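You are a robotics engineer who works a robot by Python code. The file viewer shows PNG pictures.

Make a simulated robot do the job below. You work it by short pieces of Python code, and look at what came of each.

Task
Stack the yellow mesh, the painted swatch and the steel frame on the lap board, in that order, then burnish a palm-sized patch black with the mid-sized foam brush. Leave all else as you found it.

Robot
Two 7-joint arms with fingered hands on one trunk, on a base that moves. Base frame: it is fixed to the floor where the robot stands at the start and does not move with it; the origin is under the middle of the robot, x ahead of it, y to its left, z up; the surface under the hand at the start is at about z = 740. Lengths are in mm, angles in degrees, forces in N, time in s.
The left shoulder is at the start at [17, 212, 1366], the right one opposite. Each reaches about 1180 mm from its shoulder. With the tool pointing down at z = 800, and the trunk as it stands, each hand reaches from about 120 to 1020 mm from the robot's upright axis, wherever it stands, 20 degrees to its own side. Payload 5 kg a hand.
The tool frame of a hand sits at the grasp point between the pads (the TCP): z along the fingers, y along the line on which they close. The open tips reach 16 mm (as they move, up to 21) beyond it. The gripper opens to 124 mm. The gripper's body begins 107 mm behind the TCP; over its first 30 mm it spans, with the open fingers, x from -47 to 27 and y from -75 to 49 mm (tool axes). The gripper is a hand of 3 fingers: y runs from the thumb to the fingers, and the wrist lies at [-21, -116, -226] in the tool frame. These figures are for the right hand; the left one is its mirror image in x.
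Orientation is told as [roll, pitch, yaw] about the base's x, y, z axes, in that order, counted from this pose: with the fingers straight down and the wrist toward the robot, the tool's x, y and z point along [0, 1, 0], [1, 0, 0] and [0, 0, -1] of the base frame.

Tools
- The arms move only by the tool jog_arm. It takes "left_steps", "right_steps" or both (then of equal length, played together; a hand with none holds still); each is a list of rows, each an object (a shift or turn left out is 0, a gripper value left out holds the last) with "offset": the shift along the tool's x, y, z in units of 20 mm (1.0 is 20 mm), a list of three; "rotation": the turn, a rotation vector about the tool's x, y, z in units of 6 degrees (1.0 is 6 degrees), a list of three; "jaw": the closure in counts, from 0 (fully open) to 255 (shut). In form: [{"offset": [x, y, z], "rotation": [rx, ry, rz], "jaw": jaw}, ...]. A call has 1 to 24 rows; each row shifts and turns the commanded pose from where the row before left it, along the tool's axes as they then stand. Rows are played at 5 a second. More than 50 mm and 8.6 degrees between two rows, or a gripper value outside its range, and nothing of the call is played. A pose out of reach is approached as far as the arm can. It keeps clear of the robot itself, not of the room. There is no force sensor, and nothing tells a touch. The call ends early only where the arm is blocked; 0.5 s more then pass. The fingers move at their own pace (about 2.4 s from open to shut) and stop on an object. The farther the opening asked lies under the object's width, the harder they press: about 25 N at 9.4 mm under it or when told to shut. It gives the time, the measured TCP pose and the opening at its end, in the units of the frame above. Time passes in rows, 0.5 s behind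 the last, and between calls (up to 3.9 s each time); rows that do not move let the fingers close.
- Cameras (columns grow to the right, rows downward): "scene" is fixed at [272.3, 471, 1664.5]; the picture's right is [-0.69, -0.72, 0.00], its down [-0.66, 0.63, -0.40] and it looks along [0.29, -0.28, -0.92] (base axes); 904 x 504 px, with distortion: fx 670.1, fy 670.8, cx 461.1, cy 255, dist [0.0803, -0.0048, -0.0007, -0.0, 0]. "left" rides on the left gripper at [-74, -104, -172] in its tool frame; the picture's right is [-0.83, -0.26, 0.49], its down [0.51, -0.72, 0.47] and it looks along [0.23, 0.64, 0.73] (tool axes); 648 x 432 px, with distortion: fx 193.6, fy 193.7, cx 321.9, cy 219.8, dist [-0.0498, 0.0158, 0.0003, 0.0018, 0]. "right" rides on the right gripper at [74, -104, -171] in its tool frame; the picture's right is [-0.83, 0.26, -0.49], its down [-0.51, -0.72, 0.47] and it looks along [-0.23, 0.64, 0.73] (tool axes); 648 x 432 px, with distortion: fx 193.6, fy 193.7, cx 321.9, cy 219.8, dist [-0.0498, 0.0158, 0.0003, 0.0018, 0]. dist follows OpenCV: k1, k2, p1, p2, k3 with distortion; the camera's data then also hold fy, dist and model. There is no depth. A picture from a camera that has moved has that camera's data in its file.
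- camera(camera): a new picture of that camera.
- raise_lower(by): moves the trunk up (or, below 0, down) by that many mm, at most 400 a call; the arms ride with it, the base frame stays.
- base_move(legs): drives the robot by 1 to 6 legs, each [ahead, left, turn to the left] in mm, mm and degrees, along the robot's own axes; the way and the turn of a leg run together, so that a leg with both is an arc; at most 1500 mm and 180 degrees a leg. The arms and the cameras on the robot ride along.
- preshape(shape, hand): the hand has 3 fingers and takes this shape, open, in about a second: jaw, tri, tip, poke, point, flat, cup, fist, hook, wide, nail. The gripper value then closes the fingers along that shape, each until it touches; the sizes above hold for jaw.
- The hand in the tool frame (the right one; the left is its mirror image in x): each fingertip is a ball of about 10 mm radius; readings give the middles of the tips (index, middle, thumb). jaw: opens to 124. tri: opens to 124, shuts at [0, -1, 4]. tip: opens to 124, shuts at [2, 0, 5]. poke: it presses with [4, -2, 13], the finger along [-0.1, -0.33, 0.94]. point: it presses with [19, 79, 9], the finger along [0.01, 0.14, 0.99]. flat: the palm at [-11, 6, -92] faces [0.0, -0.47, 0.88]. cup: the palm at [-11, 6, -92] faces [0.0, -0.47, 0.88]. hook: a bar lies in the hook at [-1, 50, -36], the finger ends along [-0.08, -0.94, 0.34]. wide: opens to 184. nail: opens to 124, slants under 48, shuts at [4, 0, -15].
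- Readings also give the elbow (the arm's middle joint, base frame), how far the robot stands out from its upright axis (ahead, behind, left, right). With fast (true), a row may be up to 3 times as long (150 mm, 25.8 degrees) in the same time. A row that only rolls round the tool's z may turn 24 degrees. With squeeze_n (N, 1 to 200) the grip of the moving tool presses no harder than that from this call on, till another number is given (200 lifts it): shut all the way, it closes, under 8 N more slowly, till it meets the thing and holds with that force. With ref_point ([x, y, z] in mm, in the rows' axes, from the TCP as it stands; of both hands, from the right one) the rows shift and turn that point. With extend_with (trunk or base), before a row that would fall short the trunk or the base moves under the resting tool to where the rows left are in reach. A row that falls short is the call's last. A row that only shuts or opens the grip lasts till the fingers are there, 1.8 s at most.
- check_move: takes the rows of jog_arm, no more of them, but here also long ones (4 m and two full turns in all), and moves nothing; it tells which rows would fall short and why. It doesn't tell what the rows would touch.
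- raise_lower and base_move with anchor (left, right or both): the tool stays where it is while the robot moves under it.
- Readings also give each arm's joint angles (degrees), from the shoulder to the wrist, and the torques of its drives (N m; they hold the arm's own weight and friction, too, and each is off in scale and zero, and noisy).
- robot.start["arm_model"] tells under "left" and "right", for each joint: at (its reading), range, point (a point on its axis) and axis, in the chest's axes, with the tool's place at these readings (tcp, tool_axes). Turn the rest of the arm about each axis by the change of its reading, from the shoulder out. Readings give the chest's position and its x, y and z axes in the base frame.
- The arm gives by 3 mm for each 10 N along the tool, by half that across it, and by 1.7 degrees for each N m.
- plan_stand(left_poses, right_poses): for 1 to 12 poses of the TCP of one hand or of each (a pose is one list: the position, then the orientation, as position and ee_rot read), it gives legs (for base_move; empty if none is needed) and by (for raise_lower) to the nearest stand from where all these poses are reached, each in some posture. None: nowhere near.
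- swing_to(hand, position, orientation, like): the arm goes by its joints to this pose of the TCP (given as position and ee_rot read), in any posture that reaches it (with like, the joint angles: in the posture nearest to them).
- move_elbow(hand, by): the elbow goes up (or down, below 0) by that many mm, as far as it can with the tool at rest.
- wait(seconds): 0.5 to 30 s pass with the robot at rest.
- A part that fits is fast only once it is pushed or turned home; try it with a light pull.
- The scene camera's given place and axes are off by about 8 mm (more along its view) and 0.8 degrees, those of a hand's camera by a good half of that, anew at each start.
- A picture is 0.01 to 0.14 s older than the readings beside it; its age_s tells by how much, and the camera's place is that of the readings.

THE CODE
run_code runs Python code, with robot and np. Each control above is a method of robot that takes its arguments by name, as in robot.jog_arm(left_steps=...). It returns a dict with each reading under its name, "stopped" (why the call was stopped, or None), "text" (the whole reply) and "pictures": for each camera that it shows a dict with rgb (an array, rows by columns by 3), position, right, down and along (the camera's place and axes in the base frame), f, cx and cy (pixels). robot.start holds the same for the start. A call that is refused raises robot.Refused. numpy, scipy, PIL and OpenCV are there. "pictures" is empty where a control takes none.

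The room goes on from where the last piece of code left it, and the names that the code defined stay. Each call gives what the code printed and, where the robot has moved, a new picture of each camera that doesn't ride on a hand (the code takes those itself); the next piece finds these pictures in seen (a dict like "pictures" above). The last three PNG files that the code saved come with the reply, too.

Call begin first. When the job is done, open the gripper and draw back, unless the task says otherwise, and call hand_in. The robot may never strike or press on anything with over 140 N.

Request:
begin()

```text
The code runs in /workdir/runs/start0.
clock: 0.0
left_position: [489.3, 588.7, 963.3]
left_ee_rot: [0.0, 0.0, 0.0]
left_width: 123.6
left_shape: jaw
left_fingertips: [[-8.6, 71.1, 3.7], [15.3, 70.6, 5.5], [0.4, -71.7, 2.3]]
left_joint angles: [5.6, 31.4, 35.3, 113.6, 44.6, -88.0, -14.1]
left_joint torques: [10.07, 25.85, 6.38, 10.96, 0.35, 1.01, 0.11]
left_elbow: [14.2, 480.8, 967.0]
right_position: [600.7, 24.0, 899.6]
right_ee_rot: [-0.1, 0.0, 0.1]
right_width: 123.5
right_shape: jaw
right_fingertips: [[9.2, 71.2, 4.1], [-15.8, 72.0, 4.7], [0.0, -71.7, 2.5]]
right_joint angles: [33.1, 14.3, -42.3, 113.0, 0.7, -93.0, 44.2]
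right_joint torques: [33.99, -6.32, 7.5, 12.6, -1.12, 0.71, -0.28]
right_elbow: [221.3, -305.9, 942.6]
trunk travel left (down, up): [-549.0, 14.0]
robot x, y, heading: [1.8, -0.2, -0.1]
stands out: [696.0, 260.0, 665.0, 391.0]
chest position: [-2.0, -0.5, 1369.5]
chest axes: [[0.984, 0.0, -0.1782], [0.0, 1.0, 0.0], [0.1782, 0.0, 0.984]]
at 0 s; pictures: scene
```

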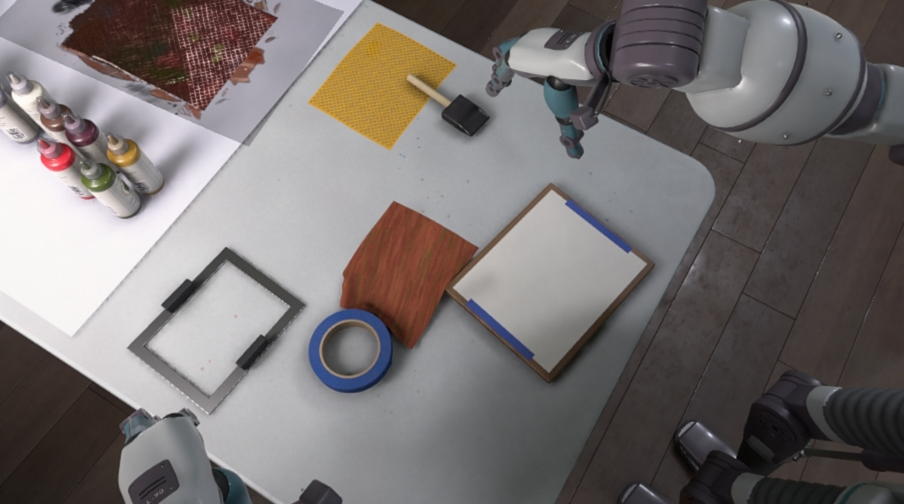

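```python
import numpy as np, cv2
from PIL import Image
print(robot.start.keys())
print(robot.start['text'])
print(robot.start['arm_model'])
s=robot.start['pictures']['scene']
print({k:v for k,v in s.items() if k!='rgb'})
Image.fromarray(s['rgb']).resize((1808,1008),Image.LANCZOS).save('scene.png')
for c in ['left','right']:
    r=robot.camera(camera=c)
    p=r['pictures'][c]
    print({k:v for k,v in p.items() if k!='rgb'})
    Image.fromarray(p['rgb']).resize((1296,864),Image.LANCZOS).save(c+'.png')
```

```text
dict_keys(['stopped', 'text', 'clock', 'left_position', 'left_ee_rot', 'left_width', 'left_shape', 'left_fingertips', 'left_joint angles', 'left_joint torques', 'left_elbow', 'right_position', 'right_ee_rot', 'right_width', 'right_shape', 'right_fingertips', 'right_joint angles', 'right_joint torques', 'right_elbow', 'trunk travel left (down, up)', 'robot x, y, heading', 'stands out', 'chest position', 'chest axes', 'pictures', 'arm_model'])
clock: 0.0
left_position: [489.3, 588.7, 963.3]
left_ee_rot: [0.0, 0.0, 0.0]
left_width: 123.6
left_shape: jaw
left_fingertips: [[-8.6, 71.1, 3.7], [15.3, 70.6, 5.5], [0.4, -71.7, 2.3]]
left_joint angles: [5.6, 31.4, 35.3, 113.6, 44.6, -88.0, -14.1]
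left_joint torques: [10.07, 25.85, 6.38, 10.96, 0.35, 1.01, 0.11]
left_elbow: [14.2, 480.8, 967.0]
right_position: [600.7, 24.0, 899.6]
right_ee_rot: [-0.1, 0.0, 0.1]
right_width: 123.5
right_shape: jaw
right_fingertips: [[9.2, 71.2, 4.1], [-15.8, 72.0, 4.7], [0.0, -71.7, 2.5]]
right_joint angles: [33.1, 14.3, -42.3, 113.0, 0.7, -93.0, 44.2]
right_joint torques: [33.99, -6.32, 7.5, 12.6, -1.12, 0.71, -0.28]
right_elbow: [221.3, -305.9, 942.6]
trunk travel left (down, up): [-549.0, 14.0]
robot x, y, heading: [1.8, -0.2, -0.1]
stands out: [696.0, 260.0, 665.0, 391.0]
chest position: [-2.0, -0.5, 1369.5]
chest axes: [[0.984, 0.0, -0.1782], [0.0, 1.0, 0.0], [0.1782, 0.0, 0.984]]
{'left': {'at': [5.64, 31.43, 35.3, 113.62, 44.62, -88.01, -14.06], 'range': [[-66.0, 170.0], [-23.0, 147.0], [-147.0, 147.0], [2.0, 144.0], [-164.0, 164.0], [-115.0, 115.0], [-172.0, 172.0]], 'point': [[20.0, 127.9, 0.0], [20.0, 211.7, 0.0], [32.0, 286.6, -121.9], [88.2, 478.9, -392.6], [198.8, 537.4, -317.8], [404.0, 610.4, -111.1], [444.4, 610.4, -148.4]], 'axis': [[0.0, -1.0, 0.0], [0.9952, 0.0, 0.0982], [-0.0838, -0.5214, 0.8492], [0.6169, -0.6964, -0.3667], [-0.6834, -0.2429, -0.6885], [0.1649, -0.97, 0.1786], [-0.7345, 0.0001, 0.6786]], 'slides': [False, False, False, False, False, False, False], 'tcp': [558.1, 589.0, -312.3], 'tool_axes': [[0.0, 1.0, -0.0001], [0.984, 0.0, 0.1782], [0.1782, -0.0001, -0.984]]}, 'right': {'at': [33.12, 14.3, -42.26, 112.99, 0.74, -93.0, 44.22], 'range': [[-66.0, 170.0], [-23.0, 147.0], [-147.0, 147.0], [2.0, 144.0], [-164.0, 164.0], [-115.0, 115.0], [-172.0, 172.0]], 'point': [[20.0, -128.0, 0.0], [20.0, -211.7, 0.0], [96.0, -247.2, -116.5], [298.8, -306.5, -378.7], [389.5, -207.1, -322.6], [523.8, 2.0, -154.1], [564.2, 2.0, -191.4]], 'axis': [[0.0, -1.0, 0.0],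 [-0.8375, 0.0, -0.5464], [0.5295, -0.2471, -0.8116], [0.4634, -0.7171, 0.5206], [0.4474, 0.6964, 0.5611], [0.4733, -0.7167, 0.5122], [0.7344, -0.0001, -0.6787]], 'slides': [False, False, False, False, False, False, False], 'tcp': [677.9, 23.3, -355.4], 'tool_axes': [[0.0001, 1.0, -0.0001], [0.984, -0.0001, 0.1781], [0.1781, -0.0001, -0.984]]}}
{'position': array([ 272.3,  471. , 1664.5]), 'right': array([-0.6921, -0.7218,  0.    ]), 'down': array([-0.6615,  0.6342, -0.4003]), 'along': array([ 0.2889, -0.277 , -0.9164]), 'f': 670.1, 'cx': 461.1, 'cy': 255.0, 'fy': 670.8, 'dist': array([ 0.0803, -0.0048, -0.0007, -0.    ,  0.    ]), 'model': 'radial', 'age_s': 0.1}
{'position': array([ 388. ,  514.4, 1136.8]), 'right': array([-0.2615, -0.8303, -0.4923]), 'down': array([-0.7212,  0.507 , -0.472 ]), 'along': array([ 0.6415,  0.2316, -0.7313]), 'f': 193.6, 'cx': 321.9, 'cy': 219.8, 'fy': 193.7, 'dist': array([-0.0498,  0.0158,  0.0003,  0.0018,  0.    ]), 'model': 'radial', 'age_s': 0.037}
{'position': array([ 497.3,   97.3, 1072.5]), 'right': array([ 0.2613, -0.8301,  0.4927]), 'down': array([-0.7218, -0.5069, -0.4712]), 'along': array([ 0.6409, -0.2325, -0.7317]), 'f': 193.6, 'cx': 321.9, 'cy': 219.8, 'fy': 193.7, 'dist': array([-0.0498,  0.0158,  0.0003,  0.0018,  0.    ]), 'model': 'radial', 'age_s': 0.034}
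at 0 s; pictures: scene.png, left.png, right.png
```

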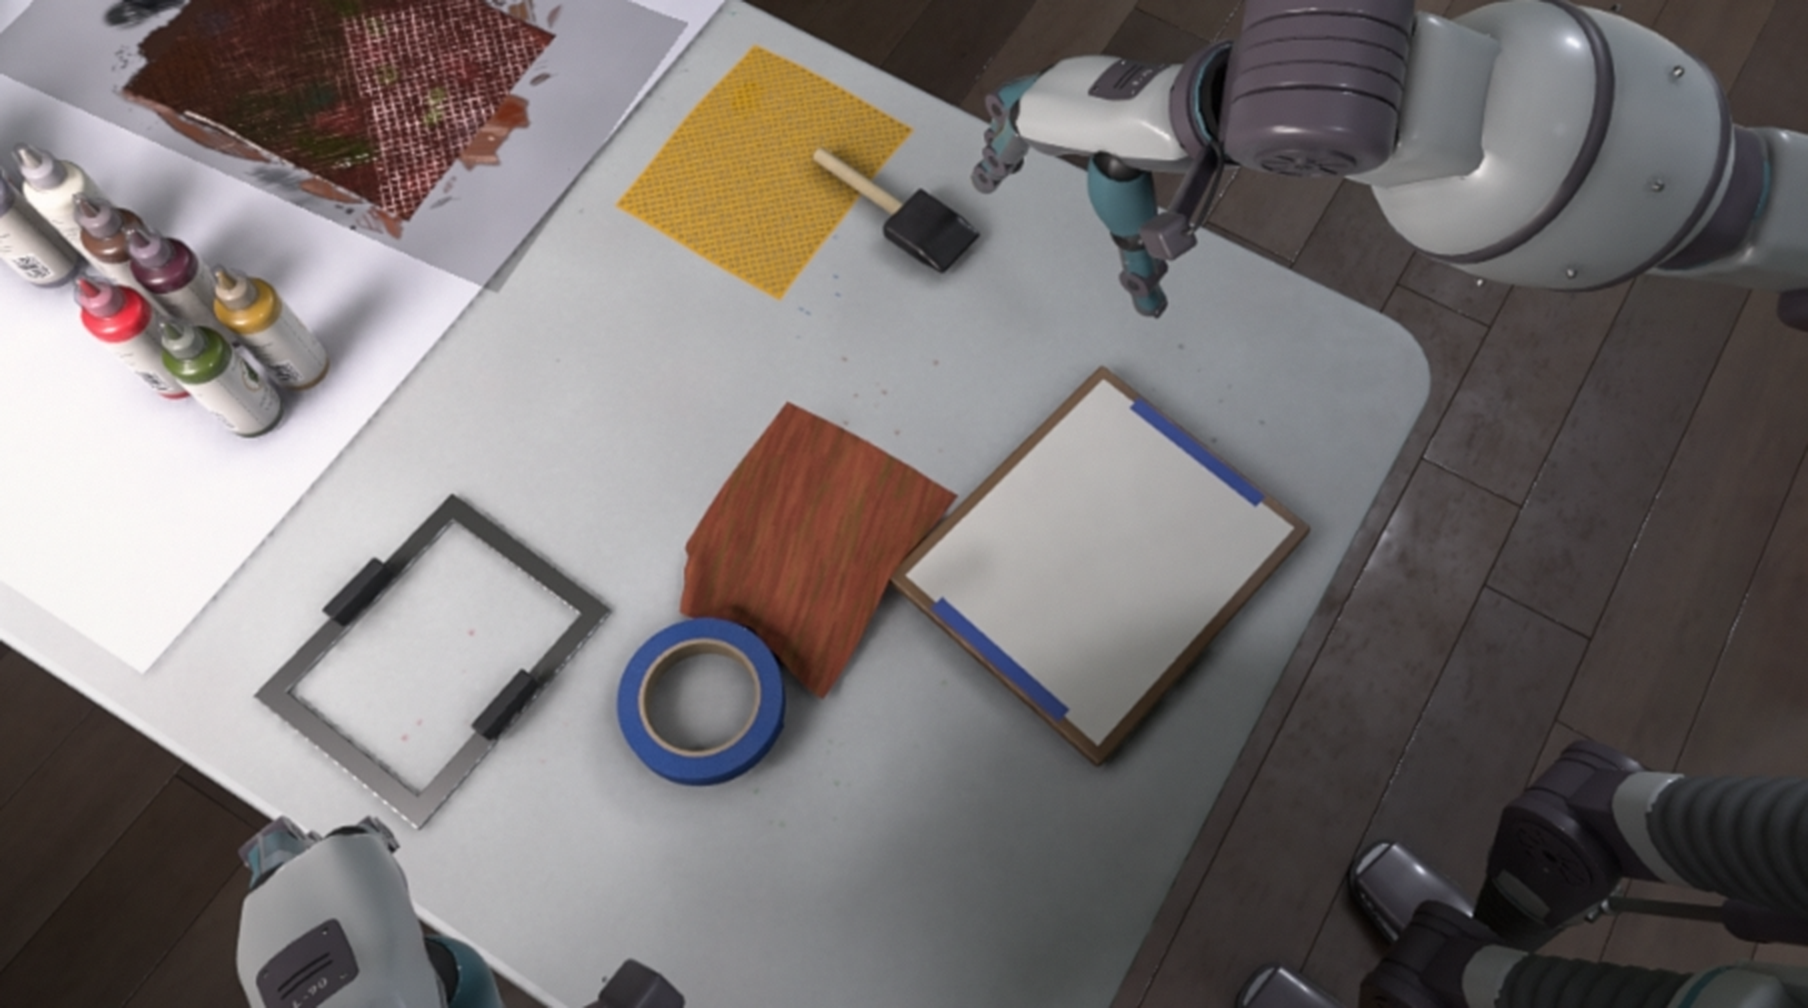

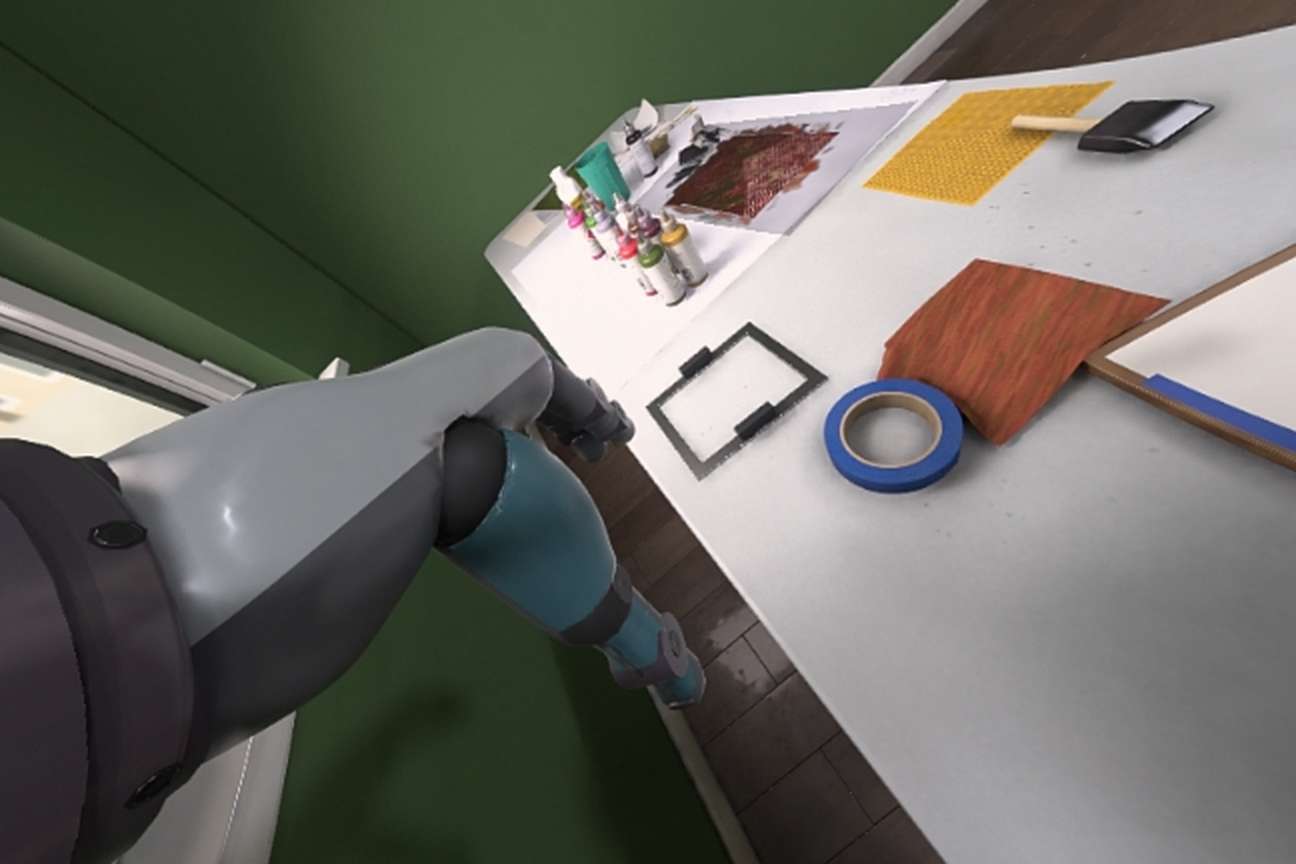

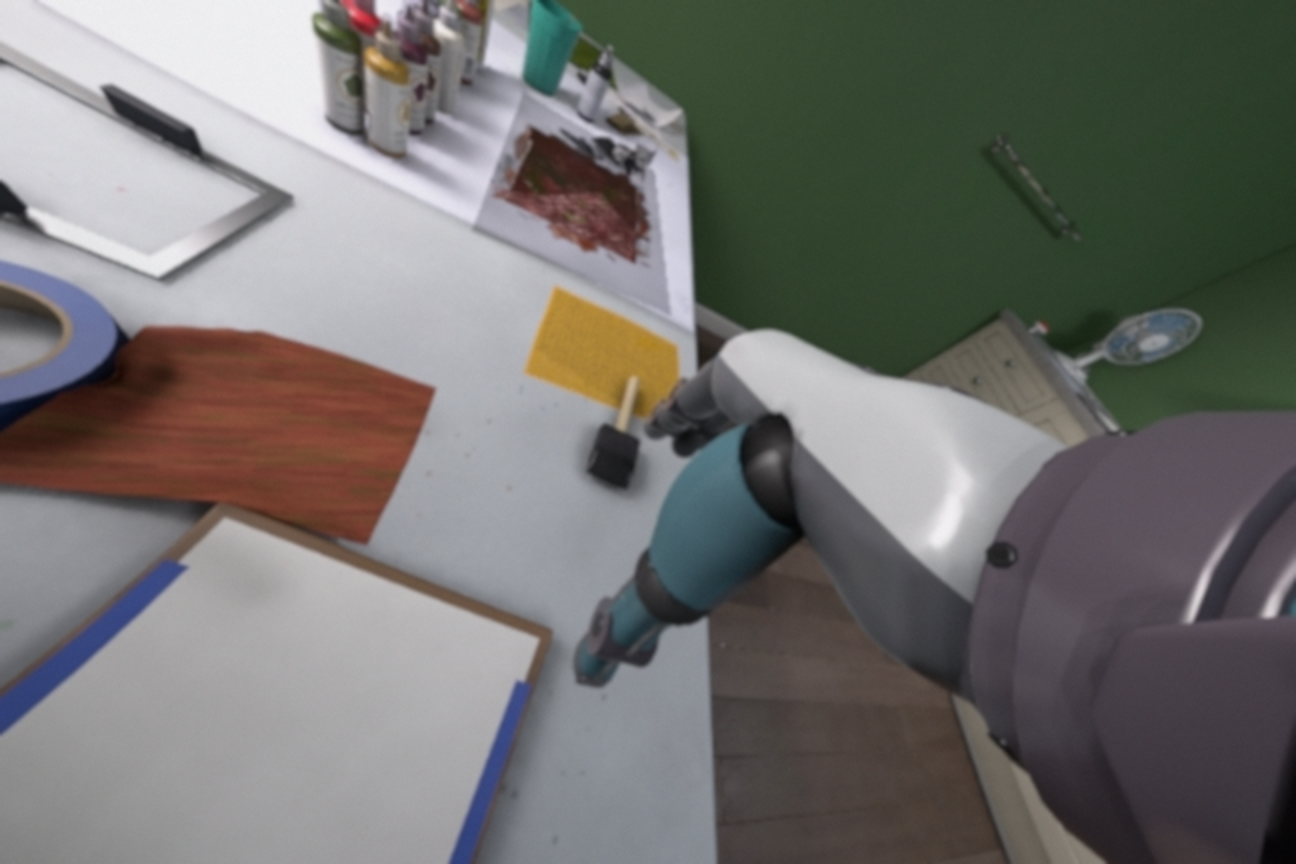

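```python
from scipy.spatial.transform import Rotation as Rot
from PIL import ImageDraw
def Kof(p): return np.array([[p['f'],0,p['cx']],[0,p['fy'],p['cy']],[0,0,1.]])
def Rof(p):
    M=np.array([p['right'],p['down'],p['along']],float)
    u,_,vt=np.linalg.svd(M); return u@vt
def proj(p,P):
    P=np.atleast_2d(np.array(P,float))
    Q=(P-np.array(p['position']))@Rof(p).T
    x=Q[:,0]/Q[:,2]; y=Q[:,1]/Q[:,2]
    k1,k2,p1,p2,k3=p['dist']; r2=x*x+y*y
    d=1+k1*r2+k2*r2*r2+k3*r2**3
    xd=x*d+2*p1*x*y+p2*(r2+2*x*x); yd=y*d+p1*(r2+2*y*y)+2*p2*x*y
    out=np.stack([p['f']*xd+p['cx'],p['fy']*yd+p['cy']],1)
    out[Q[:,2]<=0]=-1e4
    return out
def ray(p,uv):
    uv=np.array(uv,float).reshape(-1,1,2)
    n=cv2.undistortPointsIter(uv,Kof(p),np.array(p['dist'],float),None,None,(cv2.TERM_CRITERIA_COUNT|cv2.TERM_CRITERIA_EPS,100,1e-9)).reshape(-1,2)
    d=np.c_[n,np.ones(len(n))]@Rof(p)
    return d/np.linalg.norm(d,axis=1,keepdims=True)
def onz(p,uv,z=740):
    d=ray(p,uv); o=np.array(p['position'],float)
    return o+d*((z-o[2])/d[:,2:3])
def tri(obs):
    A=np.zeros((3,3));b=np.zeros(3)
    for p,uv in obs:
        d=ray(p,uv)[0]; M=np.eye(3)-np.outer(d,d); A+=M;b+=M@np.array(p['position'])
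    X=np.linalg.solve(A,b)
    return X,[np.round(proj(p,X)[0]-uv,1) for p,uv in obs]
def top(p,x0,x1,y0,y1,z=740,s=2,grid=50,fn=None):
    # picture up = +x, left=+y
    H=int((x1-x0)*s);W=int((y1-y0)*s)
    xs=x1-(np.arange(H)+.5)/s; ys=y1-(np.arange(W)+.5)/s
    X,Y=np.meshgrid(xs,ys,indexing='ij')
    uv=proj(p,np.c_[X.ravel(),Y.ravel(),np.full(X.size,z)]).astype(np.float32).reshape(H,W,2)
    im=cv2.remap(p['rgb'],uv[...,0],uv[...,1],cv2.INTER_CUBIC)
    if grid:
        ov=im.copy()
        for x in range(int(np.ceil(x0/grid))*grid,int(x1)+1,grid):
            r=int((x1-x)*s); cv2.line(ov,(0,r),(W,r),(0,255,255),1)
        for y in range(int(np.ceil(y0/grid))*grid,int(y1)+1,grid):
            c=int((y1-y)*s); cv2.line(ov,(c,0),(c,H),(0,255,255),1)
        im=cv2.addWeighted(im,.7,ov,.3,0)
        for x in range(int(np.ceil(x0/grid))*grid,int(x1)+1,grid):
            cv2.putText(im,str(x),(2,int((x1-x)*s)-2),0,.45,(255,0,0),1,cv2.LINE_AA)
        for y in range(int(np.ceil(y0/grid))*grid,int(y1)+1,grid):
            cv2.putText(im,str(y),(int((y1-y)*s)+2,12),0,.45,(255,0,0),1,cv2.LINE_AA)
    if fn: Image.fromarray(im).save(fn)
    return im
def crop(p,u0,v0,u1,v1,k=4,fn=None):
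    im=Image.fromarray(p['rgb']).crop((u0,v0,u1,v1)).resize(((u1-u0)*k,(v1-v0)*k),Image.LANCZOS)
    if fn: im.save(fn)
    return im
S0=robot.start['pictures']['scene']
L0=robot.camera(camera='left')['pictures']['left']
R0=robot.camera(camera='right')['pictures']['right']
top(S0,250,1050,-250,650,s=1.4,fn='top.png')
crop(S0,290,10,520,170,6,'c1.png')
crop(S0,110,180,500,430,4,'c2.png');
```

```text
at 0 s; pictures: top.png, c1.png, c2.png
```

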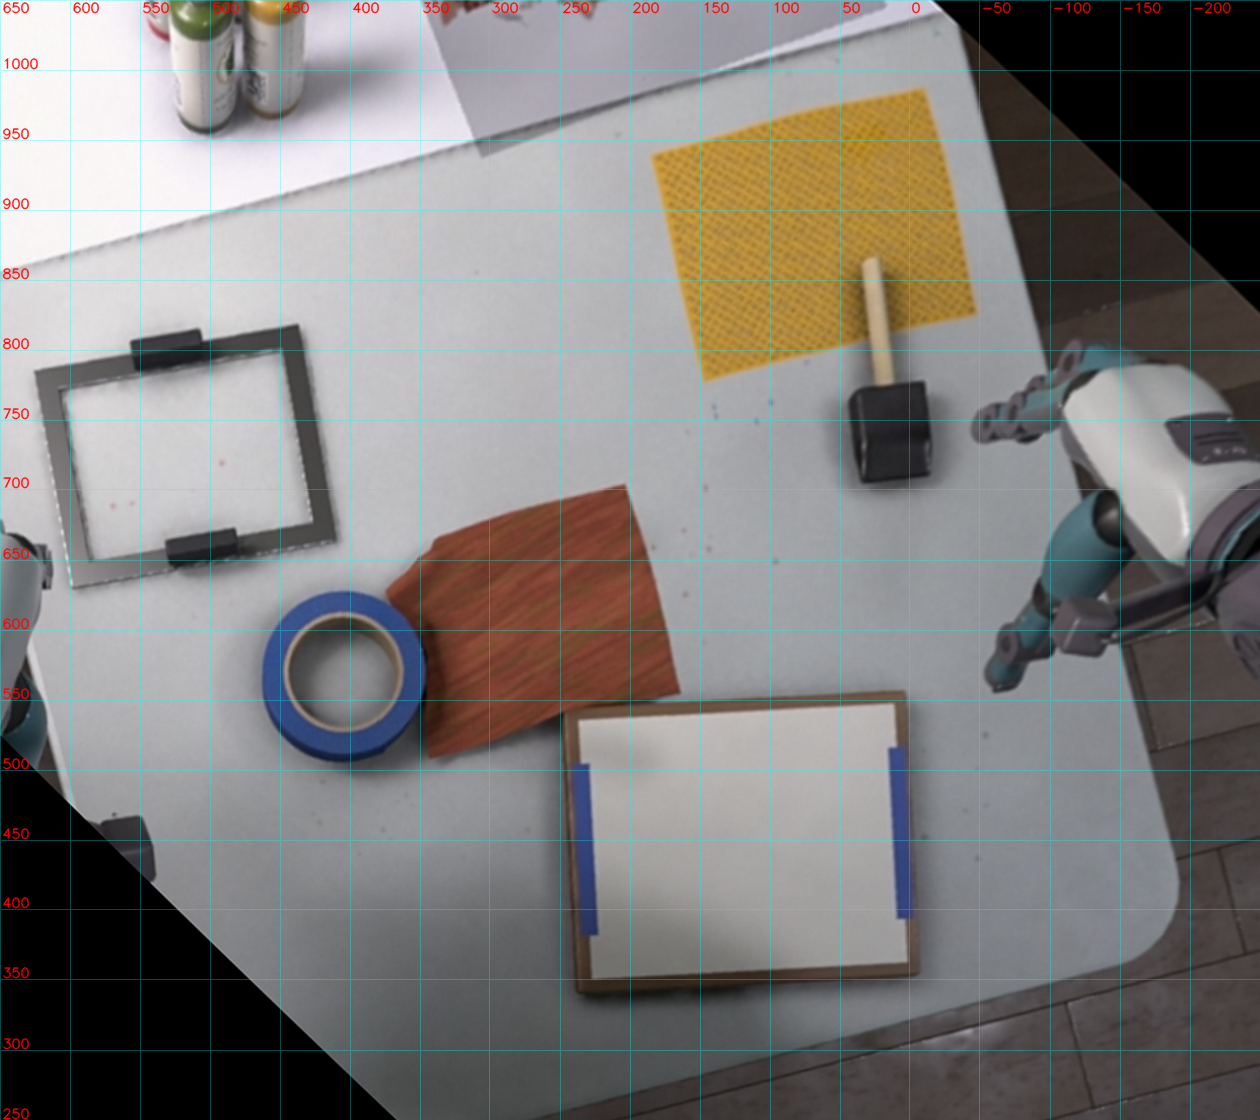

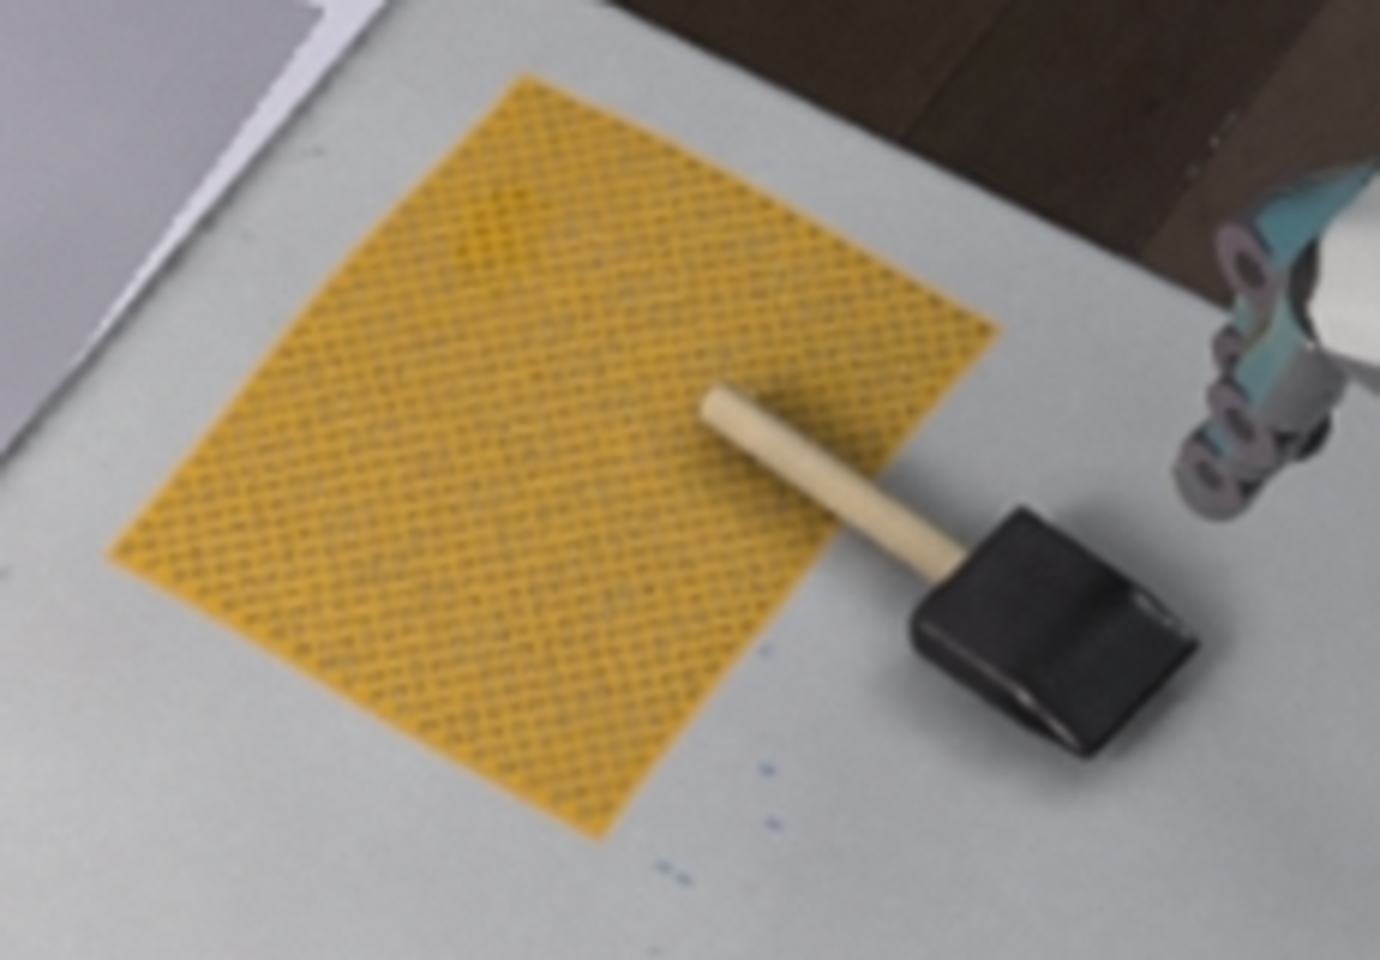

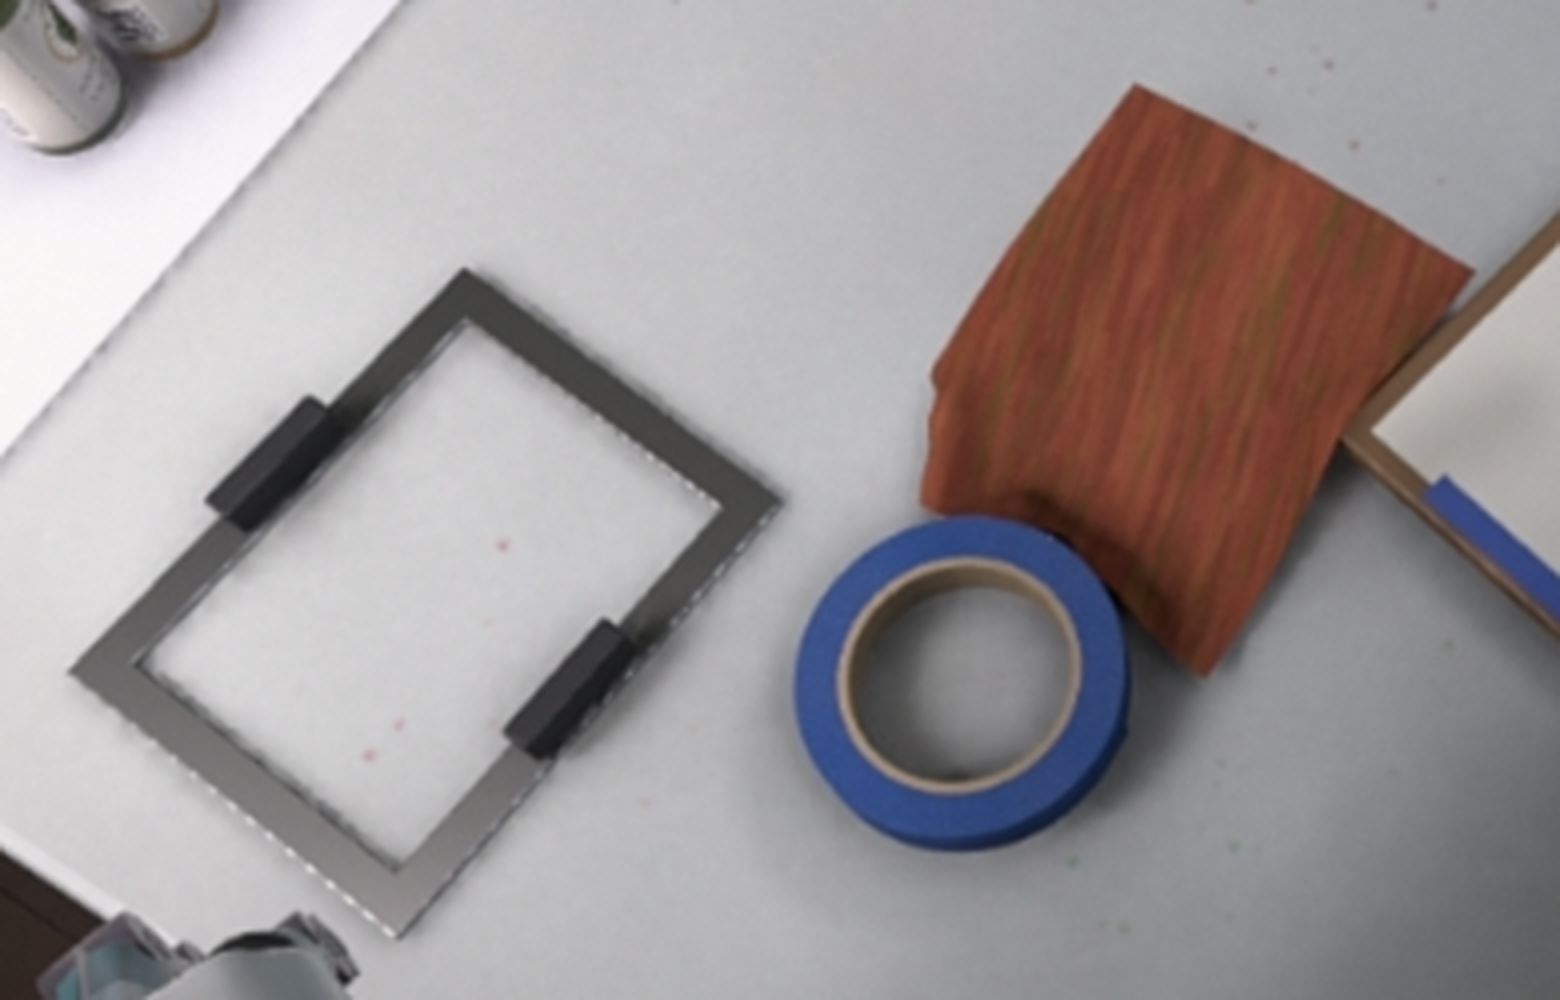

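```python
RB=np.array([[0,1,0],[1,0,0],[0,0,-1.]]).T
def Rm(rpy): return Rot.from_euler('xyz',rpy,degrees=True).as_matrix()@RB
def rpy_of(R): return Rot.from_matrix(R@RB.T).as_euler('xyz',degrees=True)
ST={'r':robot.start}
CMD={}
def meas(h,r=None):
    r=r or ST['r']; return np.array(r[h+'_position'],float),Rm(r[h+'_ee_rot'])
def sync(h=None):
    for k in ([h] if h else ['left','right']): CMD[k]=meas(k)
sync()
def show(r=None,hs=('left','right'),more=False):
    r=r or ST['r']
    for h in hs:
        print(h,r[h+'_position'],r[h+'_ee_rot'],'w',r[h+'_width'],r[h+'_shape'],'err',np.round(meas(h,r)[0]-CMD[h][0],1))
        if more: print('   q',r[h+'_joint angles'],'tau',r[h+'_joint torques'],'elb',r[h+'_elbow'],'tips',r[h+'_fingertips'])
    if r['stopped']: print('STOPPED',r['stopped'])
def interp(p0,R0,p1,R1,step=35,astep=7,n=None):
    rv=Rot.from_matrix(R0.T@R1).as_rotvec()
    if n is None: n=max(1,int(np.ceil(max(np.linalg.norm(p1-p0)/step,np.degrees(np.linalg.norm(rv))/astep)-1e-6)))
    return [(p0+(p1-p0)*(i/n),R0@Rot.from_rotvec(rv*i/n).as_matrix()) for i in range(1,n+1)]
def torows(p,R,poses,jaws=None):
    rows=[]
    for i,(p1,R1) in enumerate(poses):
        row={'offset':[float(v) for v in R.T@(p1-p)/20],'rotation':[float(v) for v in np.degrees(Rot.from_matrix(R.T@R1).as_rotvec())/6]}
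        if jaws is not None and jaws[i] is not None: row['jaw']=float(jaws[i])
        rows.append(row); p,R=p1,R1
    return rows
def play(d,jaws={},**kw):
    # d: hand-> list of poses
    n=len(next(iter(d.values())))
    for i in range(0,n,24):
        a={}
        for h,poses in d.items():
            a[h+'_steps']=torows(*CMD[h],poses[i:i+24],jaws[h][i:i+24] if h in jaws else None)
        r=robot.jog_arm(**a,**kw); ST['r']=r
        for h,poses in d.items(): CMD[h]=poses[i:i+24][-1]
        if r['stopped']:
            print('STOPPED',r['stopped']); print(r['text'][:600])
            for h in d: sync(h)
            return r
    return r
def asR(o,h):
    if o is None: return CMD[h][1]
    o=np.array(o,float); return o if o.shape==(3,3) else Rm(o)
def go(h,p=None,o=None,step=35,astep=7,**kw):
    p=CMD[h][0] if p is None else np.array(p,float)
    return play({h:interp(*CMD[h],p,asR(o,h),step,astep)},**kw)
def rel(h,d,step=35,**kw): return go(h,CMD[h][0]+np.array(d,float),None,step,**kw)
def jaw(h,j,n=1,**kw):
    return play({h:[CMD[h]]*n},{h:[j]*n},**kw)
def chk(h,p,o=None):
    r=robot.check_move(**{h+'_steps':torows(*CMD[h],[(np.array(p,float),asR(o,h))])}); return r['text']
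def cam(c,fn=None,k=2):
    p=robot.camera(camera=c)['pictures'][c]
    if fn:
        im=Image.fromarray(p['rgb']); im.resize((im.width*k,im.height*k),Image.LANCZOS).save(fn)
    return p
print(chk('left',[560,330,860],[0,0,0]))
```

```text
every row is in reach
left fingertips at the last pose, as now bent (base frame): [[632.0, 321.0, 856.0], [632.0, 346.0, 855.0], [489.0, 330.0, 858.0]]
at 0 s; pictures: scene
```

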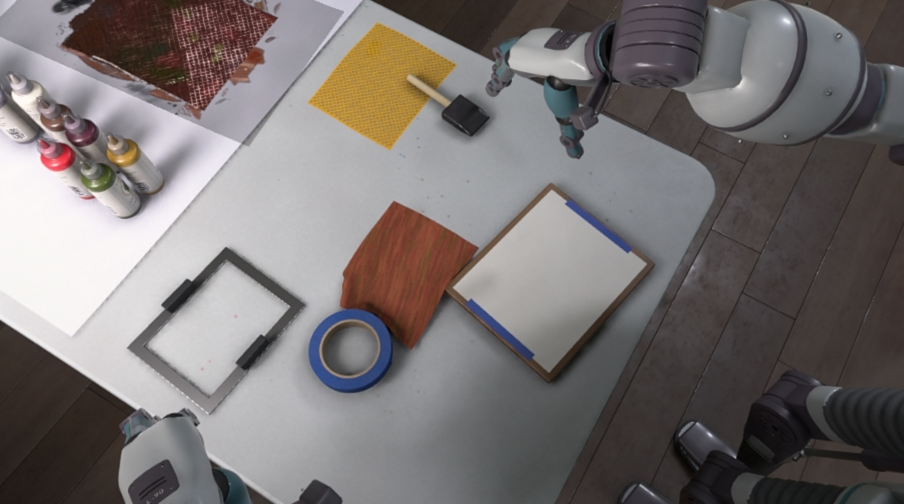

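```python
go('right',[560,-260,920]); show()
go('left',[560,430,860]); show(more=True)
L1=cam('left','l1.png')
go('left',[540,400,815]); show(more=True)
L2=cam('left','l2.png')
```

```text
left [489.0, 588.4, 963.5] [0.0, 0.0, 0.0] w 123.6 jaw err [-0.3 -0.3  0.2]
right [558.1, -259.6, 918.7] [0.0, -0.1, 0.1] w 123.9 jaw err [-1.9  0.4 -1.3]
left [560.0, 429.3, 860.4] [0.0, 0.1, 0.0] w 123.6 jaw err [ 0.  -0.7  0.4]
   q [8.7, 20.6, 16.6, 113.5, 26.7, -79.4, -6.1] tau [14.27, 16.32, 4.4, 13.38, 0.3, 1.28, 0.09] elb [38.9, 387.4, 922.4] tips [[-8.6, 71.1, 3.7], [15.3, 70.6, 5.5], [0.4, -71.7, 2.3]]
right [557.7, -259.2, 918.7] [-0.1, 0.0, 0.1] w 123.9 jaw err [-2.3  0.8 -1.3]
   q [17.7, 42.3, -18.9, 125.6, 23.6, -80.8, 36.4] tau [24.5, 19.46, 10.61, 9.89, -0.78, 0.82, -0.28] elb [98.3, -523.2, 1014.2] tips [[9.2, 71.2, 4.1], [-15.8, 72.0, 4.7], [0.0, -71.7, 2.5]]
left [541.8, 398.6, 815.8] [0.0, -0.1, 0.0] w 123.5 jaw err [ 1.8 -1.4  0.8]
   q [4.5, 16.9, 15.1, 114.0, 23.3, -74.7, -6.5] tau [11.98, 14.6, 3.91, 13.72, 0.3, 1.02, 0.07] elb [3.1, 359.2, 910.8] tips [[-8.6, 71.1, 3.7], [16.6, 71.5, 4.8], [0.4, -71.7, 2.3]]
right [557.9, -259.6, 919.0] [-0.1, 0.0, 0.1] w 123.9 jaw err [-2.1  0.4 -1. ]
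   q [17.7, 42.3, -18.8, 125.6, 23.6, -80.8, 36.4] tau [24.27, 19.75, 9.94, 10.33, -0.9, 0.89, -0.35] elb [98.3, -523.2, 1014.2] tips [[9.2, 71.2, 4.1], [-15.8, 72.0, 4.7], [0.0, -71.7, 2.5]]
at 5 s; pictures: scene, l1.png, l2.png
```

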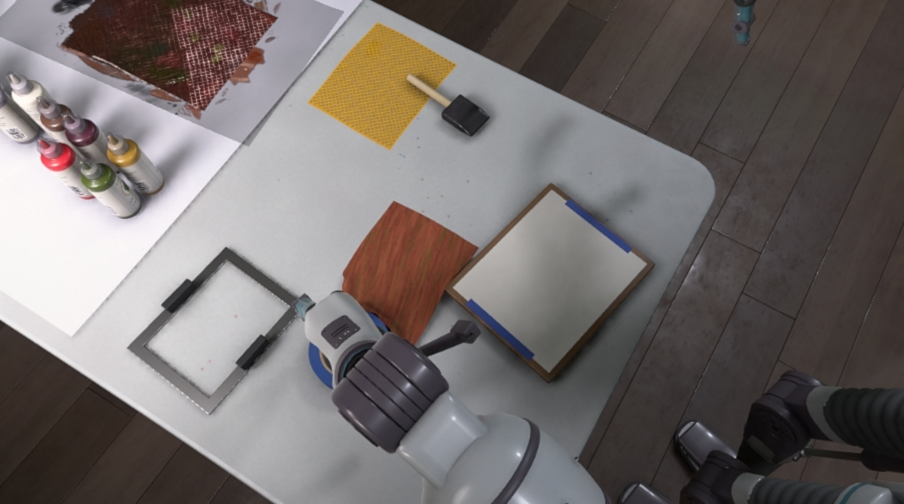

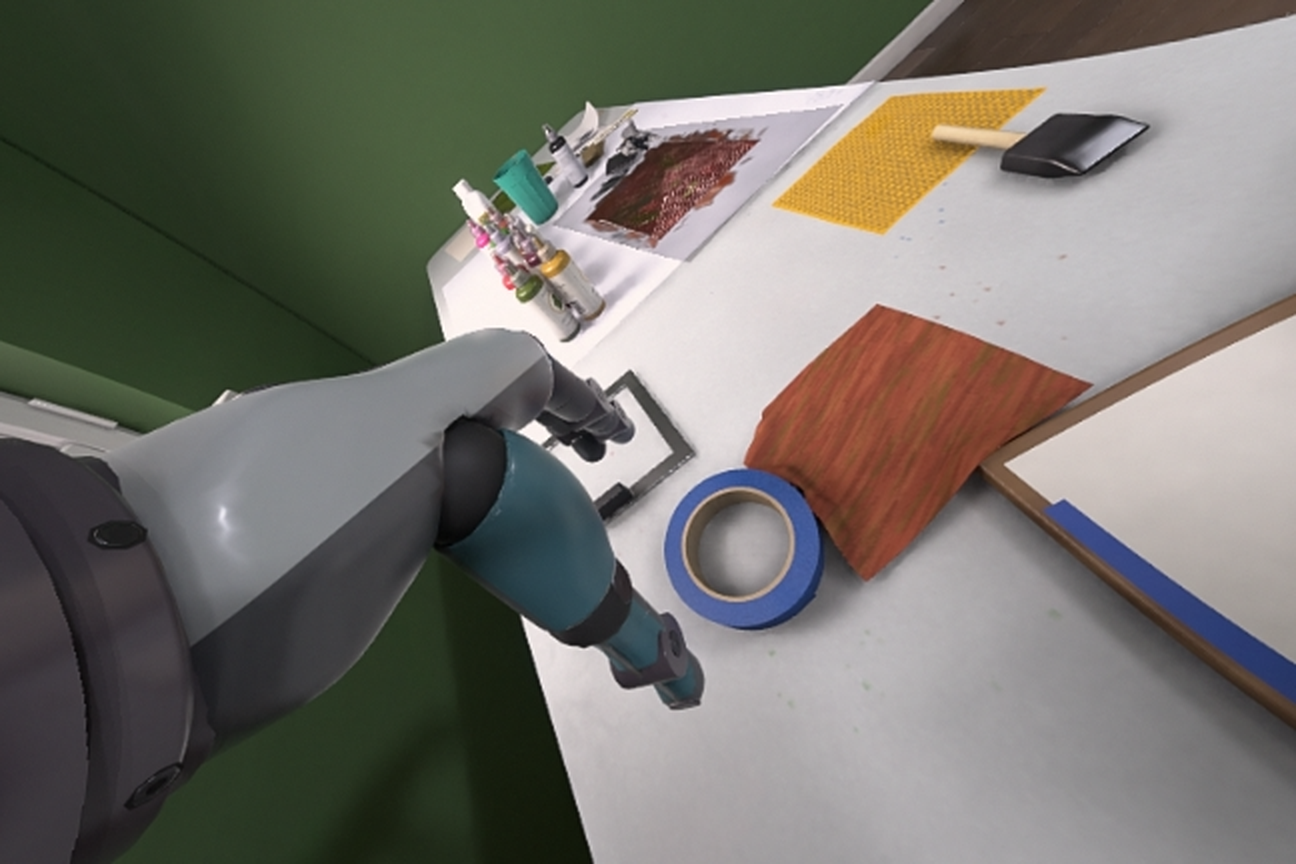

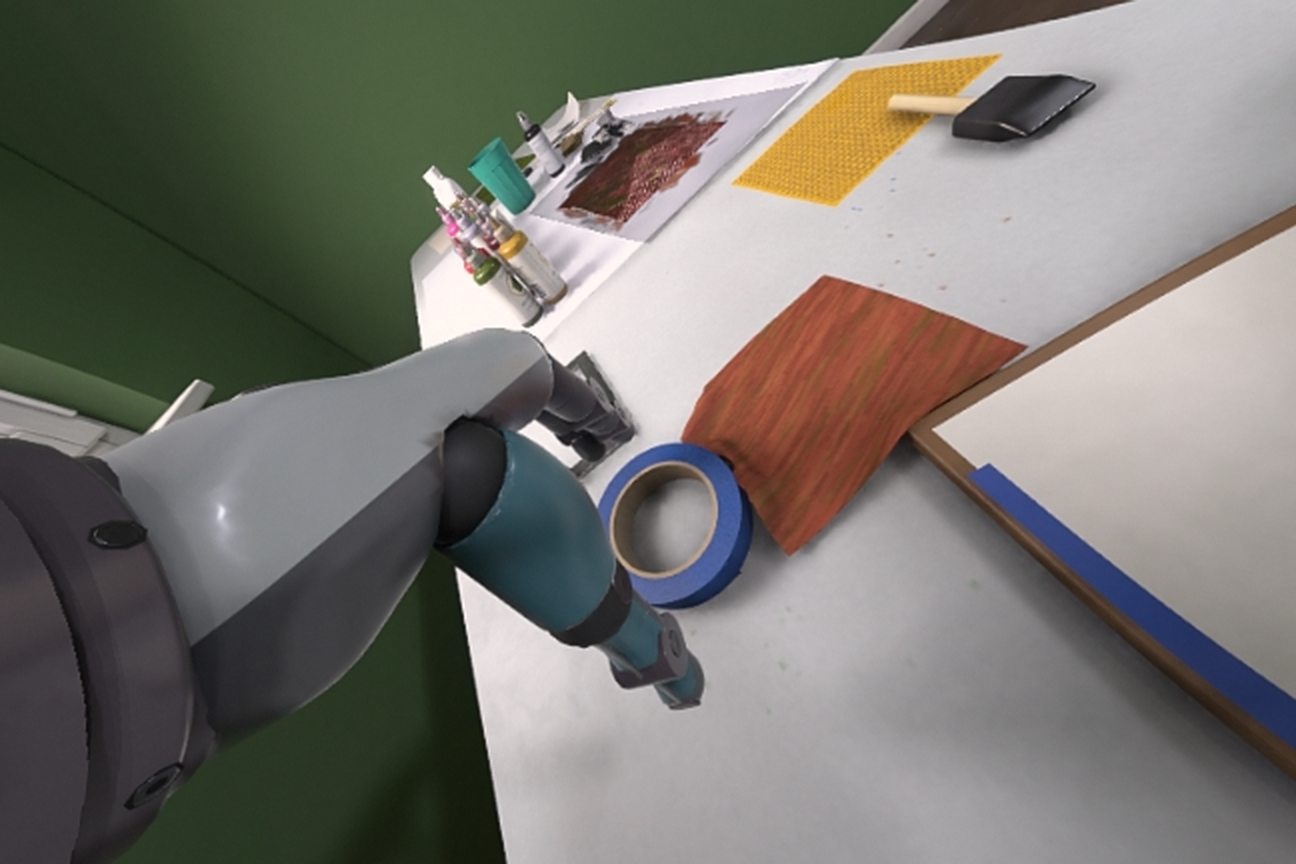

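```python
go('left',[540,400,880])
print(chk('left',[560,380,850],[0,-35,0]))
jaw('left',255)
go('left',[560,380,860],[0,-35,0]); show(hs=['left'],more=True)
L3=cam('left','l3.png'); print(L3['position'])
```

```text
every row is in reach
left fingertips at the last pose, as now bent (base frame): [[622.0, 371.0, 887.0], [623.0, 396.0, 887.0], [503.0, 380.0, 807.0]]
left [562.5, 380.8, 860.8] [0.1, -34.8, 0.2] w 0.0 jaw err [2.5 0.8 0.8]
   q [-7.7, 12.7, 16.4, 117.6, 31.9, -31.8, -15.1] tau [3.85, 11.77, 3.38, 14.34, 0.27, 1.76, 0.17] elb [-92.9, 326.9, 913.2] tips [[-11.3, 4.2, 4.3], [15.0, 2.5, 3.0], [0.5, -4.9, 1.8]]
[379.  305.8 943. ]
at 12 s; pictures: scene, l3.png
```

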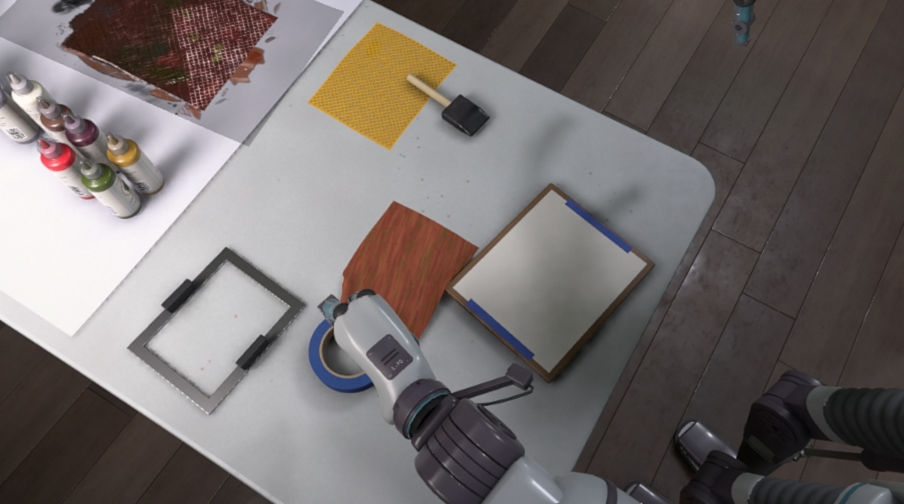

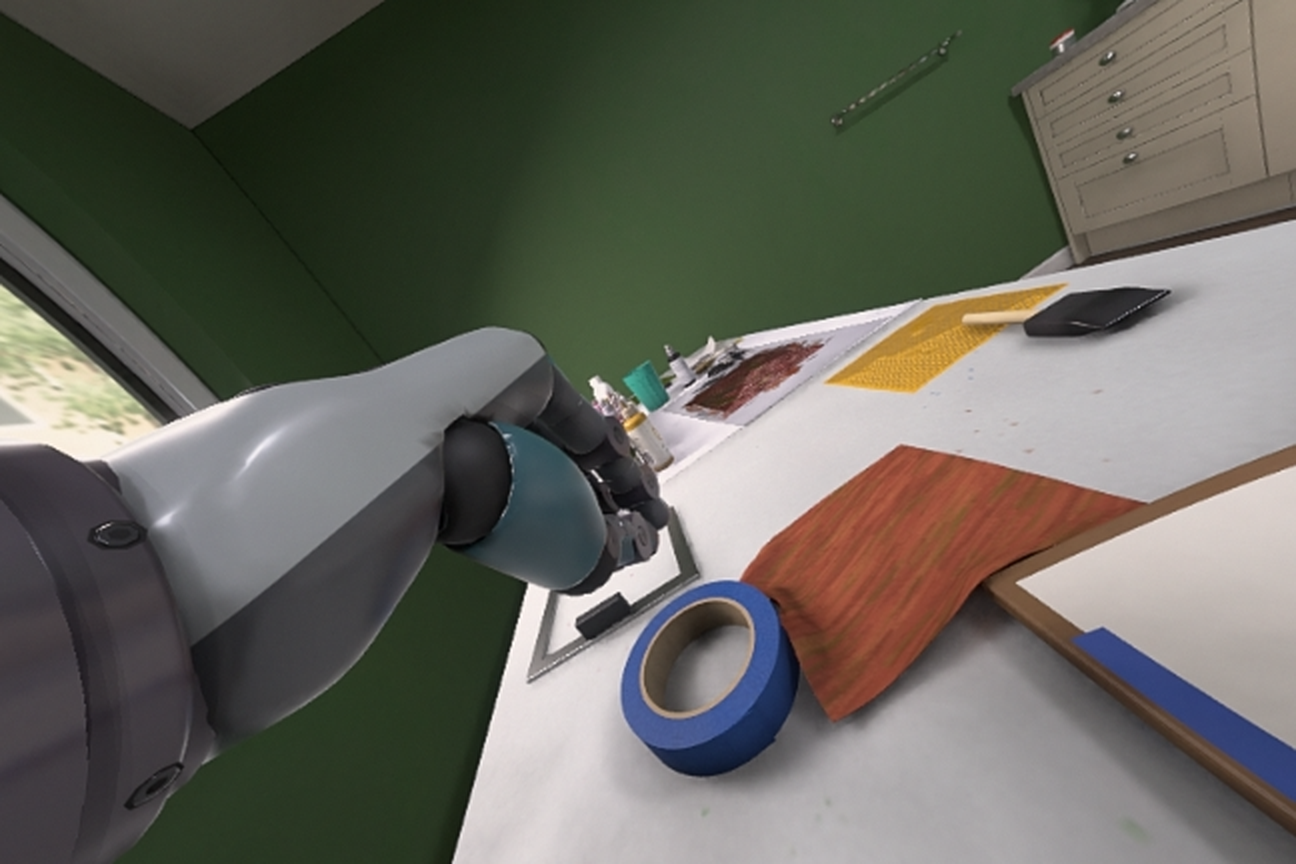

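```python
go('left',[800,230,860],[0,-35,0]); show(hs=['left'])
L4=cam('left','l4.png')
go('left',[900,190,850],[0,-10,0]); show(hs=['left'],more=True)
L5=cam('left','l5.png')
go('left',[930,200,830],[0,-10,-45]); show(hs=['left'],more=True)
L6=cam('left','l6.png')
```

```text
left [796.6, 229.7, 860.3] [0.1, -34.8, 0.2] w 0.0 jaw err [-3.4 -0.3  0.3]
left [901.1, 187.2, 846.2] [0.0, -9.9, 0.2] w 0.0 jaw err [ 1.1 -2.8 -3.8]
   q [45.6, 12.4, -19.9, 69.6, 9.1, -54.8, 17.0] tau [38.94, 5.24, 4.69, 14.72, -0.41, 1.39, 0.07] elb [314.9, 300.8, 1001.5] tips [[-11.3, 4.2, 4.3], [15.0, 2.5, 3.0], [0.5, -4.9, 1.8]]
left [931.4, 201.0, 830.5] [-0.2, -9.9, -44.9] w 0.0 jaw err [1.4 1.  0.5]
   q [61.4, 14.9, -23.5, 37.5, 65.7, -54.1, -57.3] tau [44.77, 5.5, 4.02, 12.68, 1.11, 0.52, 0.06] elb [398.5, 319.5, 1099.4] tips [[-11.3, 4.2, 4.3], [15.0, 2.5, 3.0], [0.5, -4.9, 1.8]]
at 18 s; pictures: scene, l4.png, l5.png, l6.png
```

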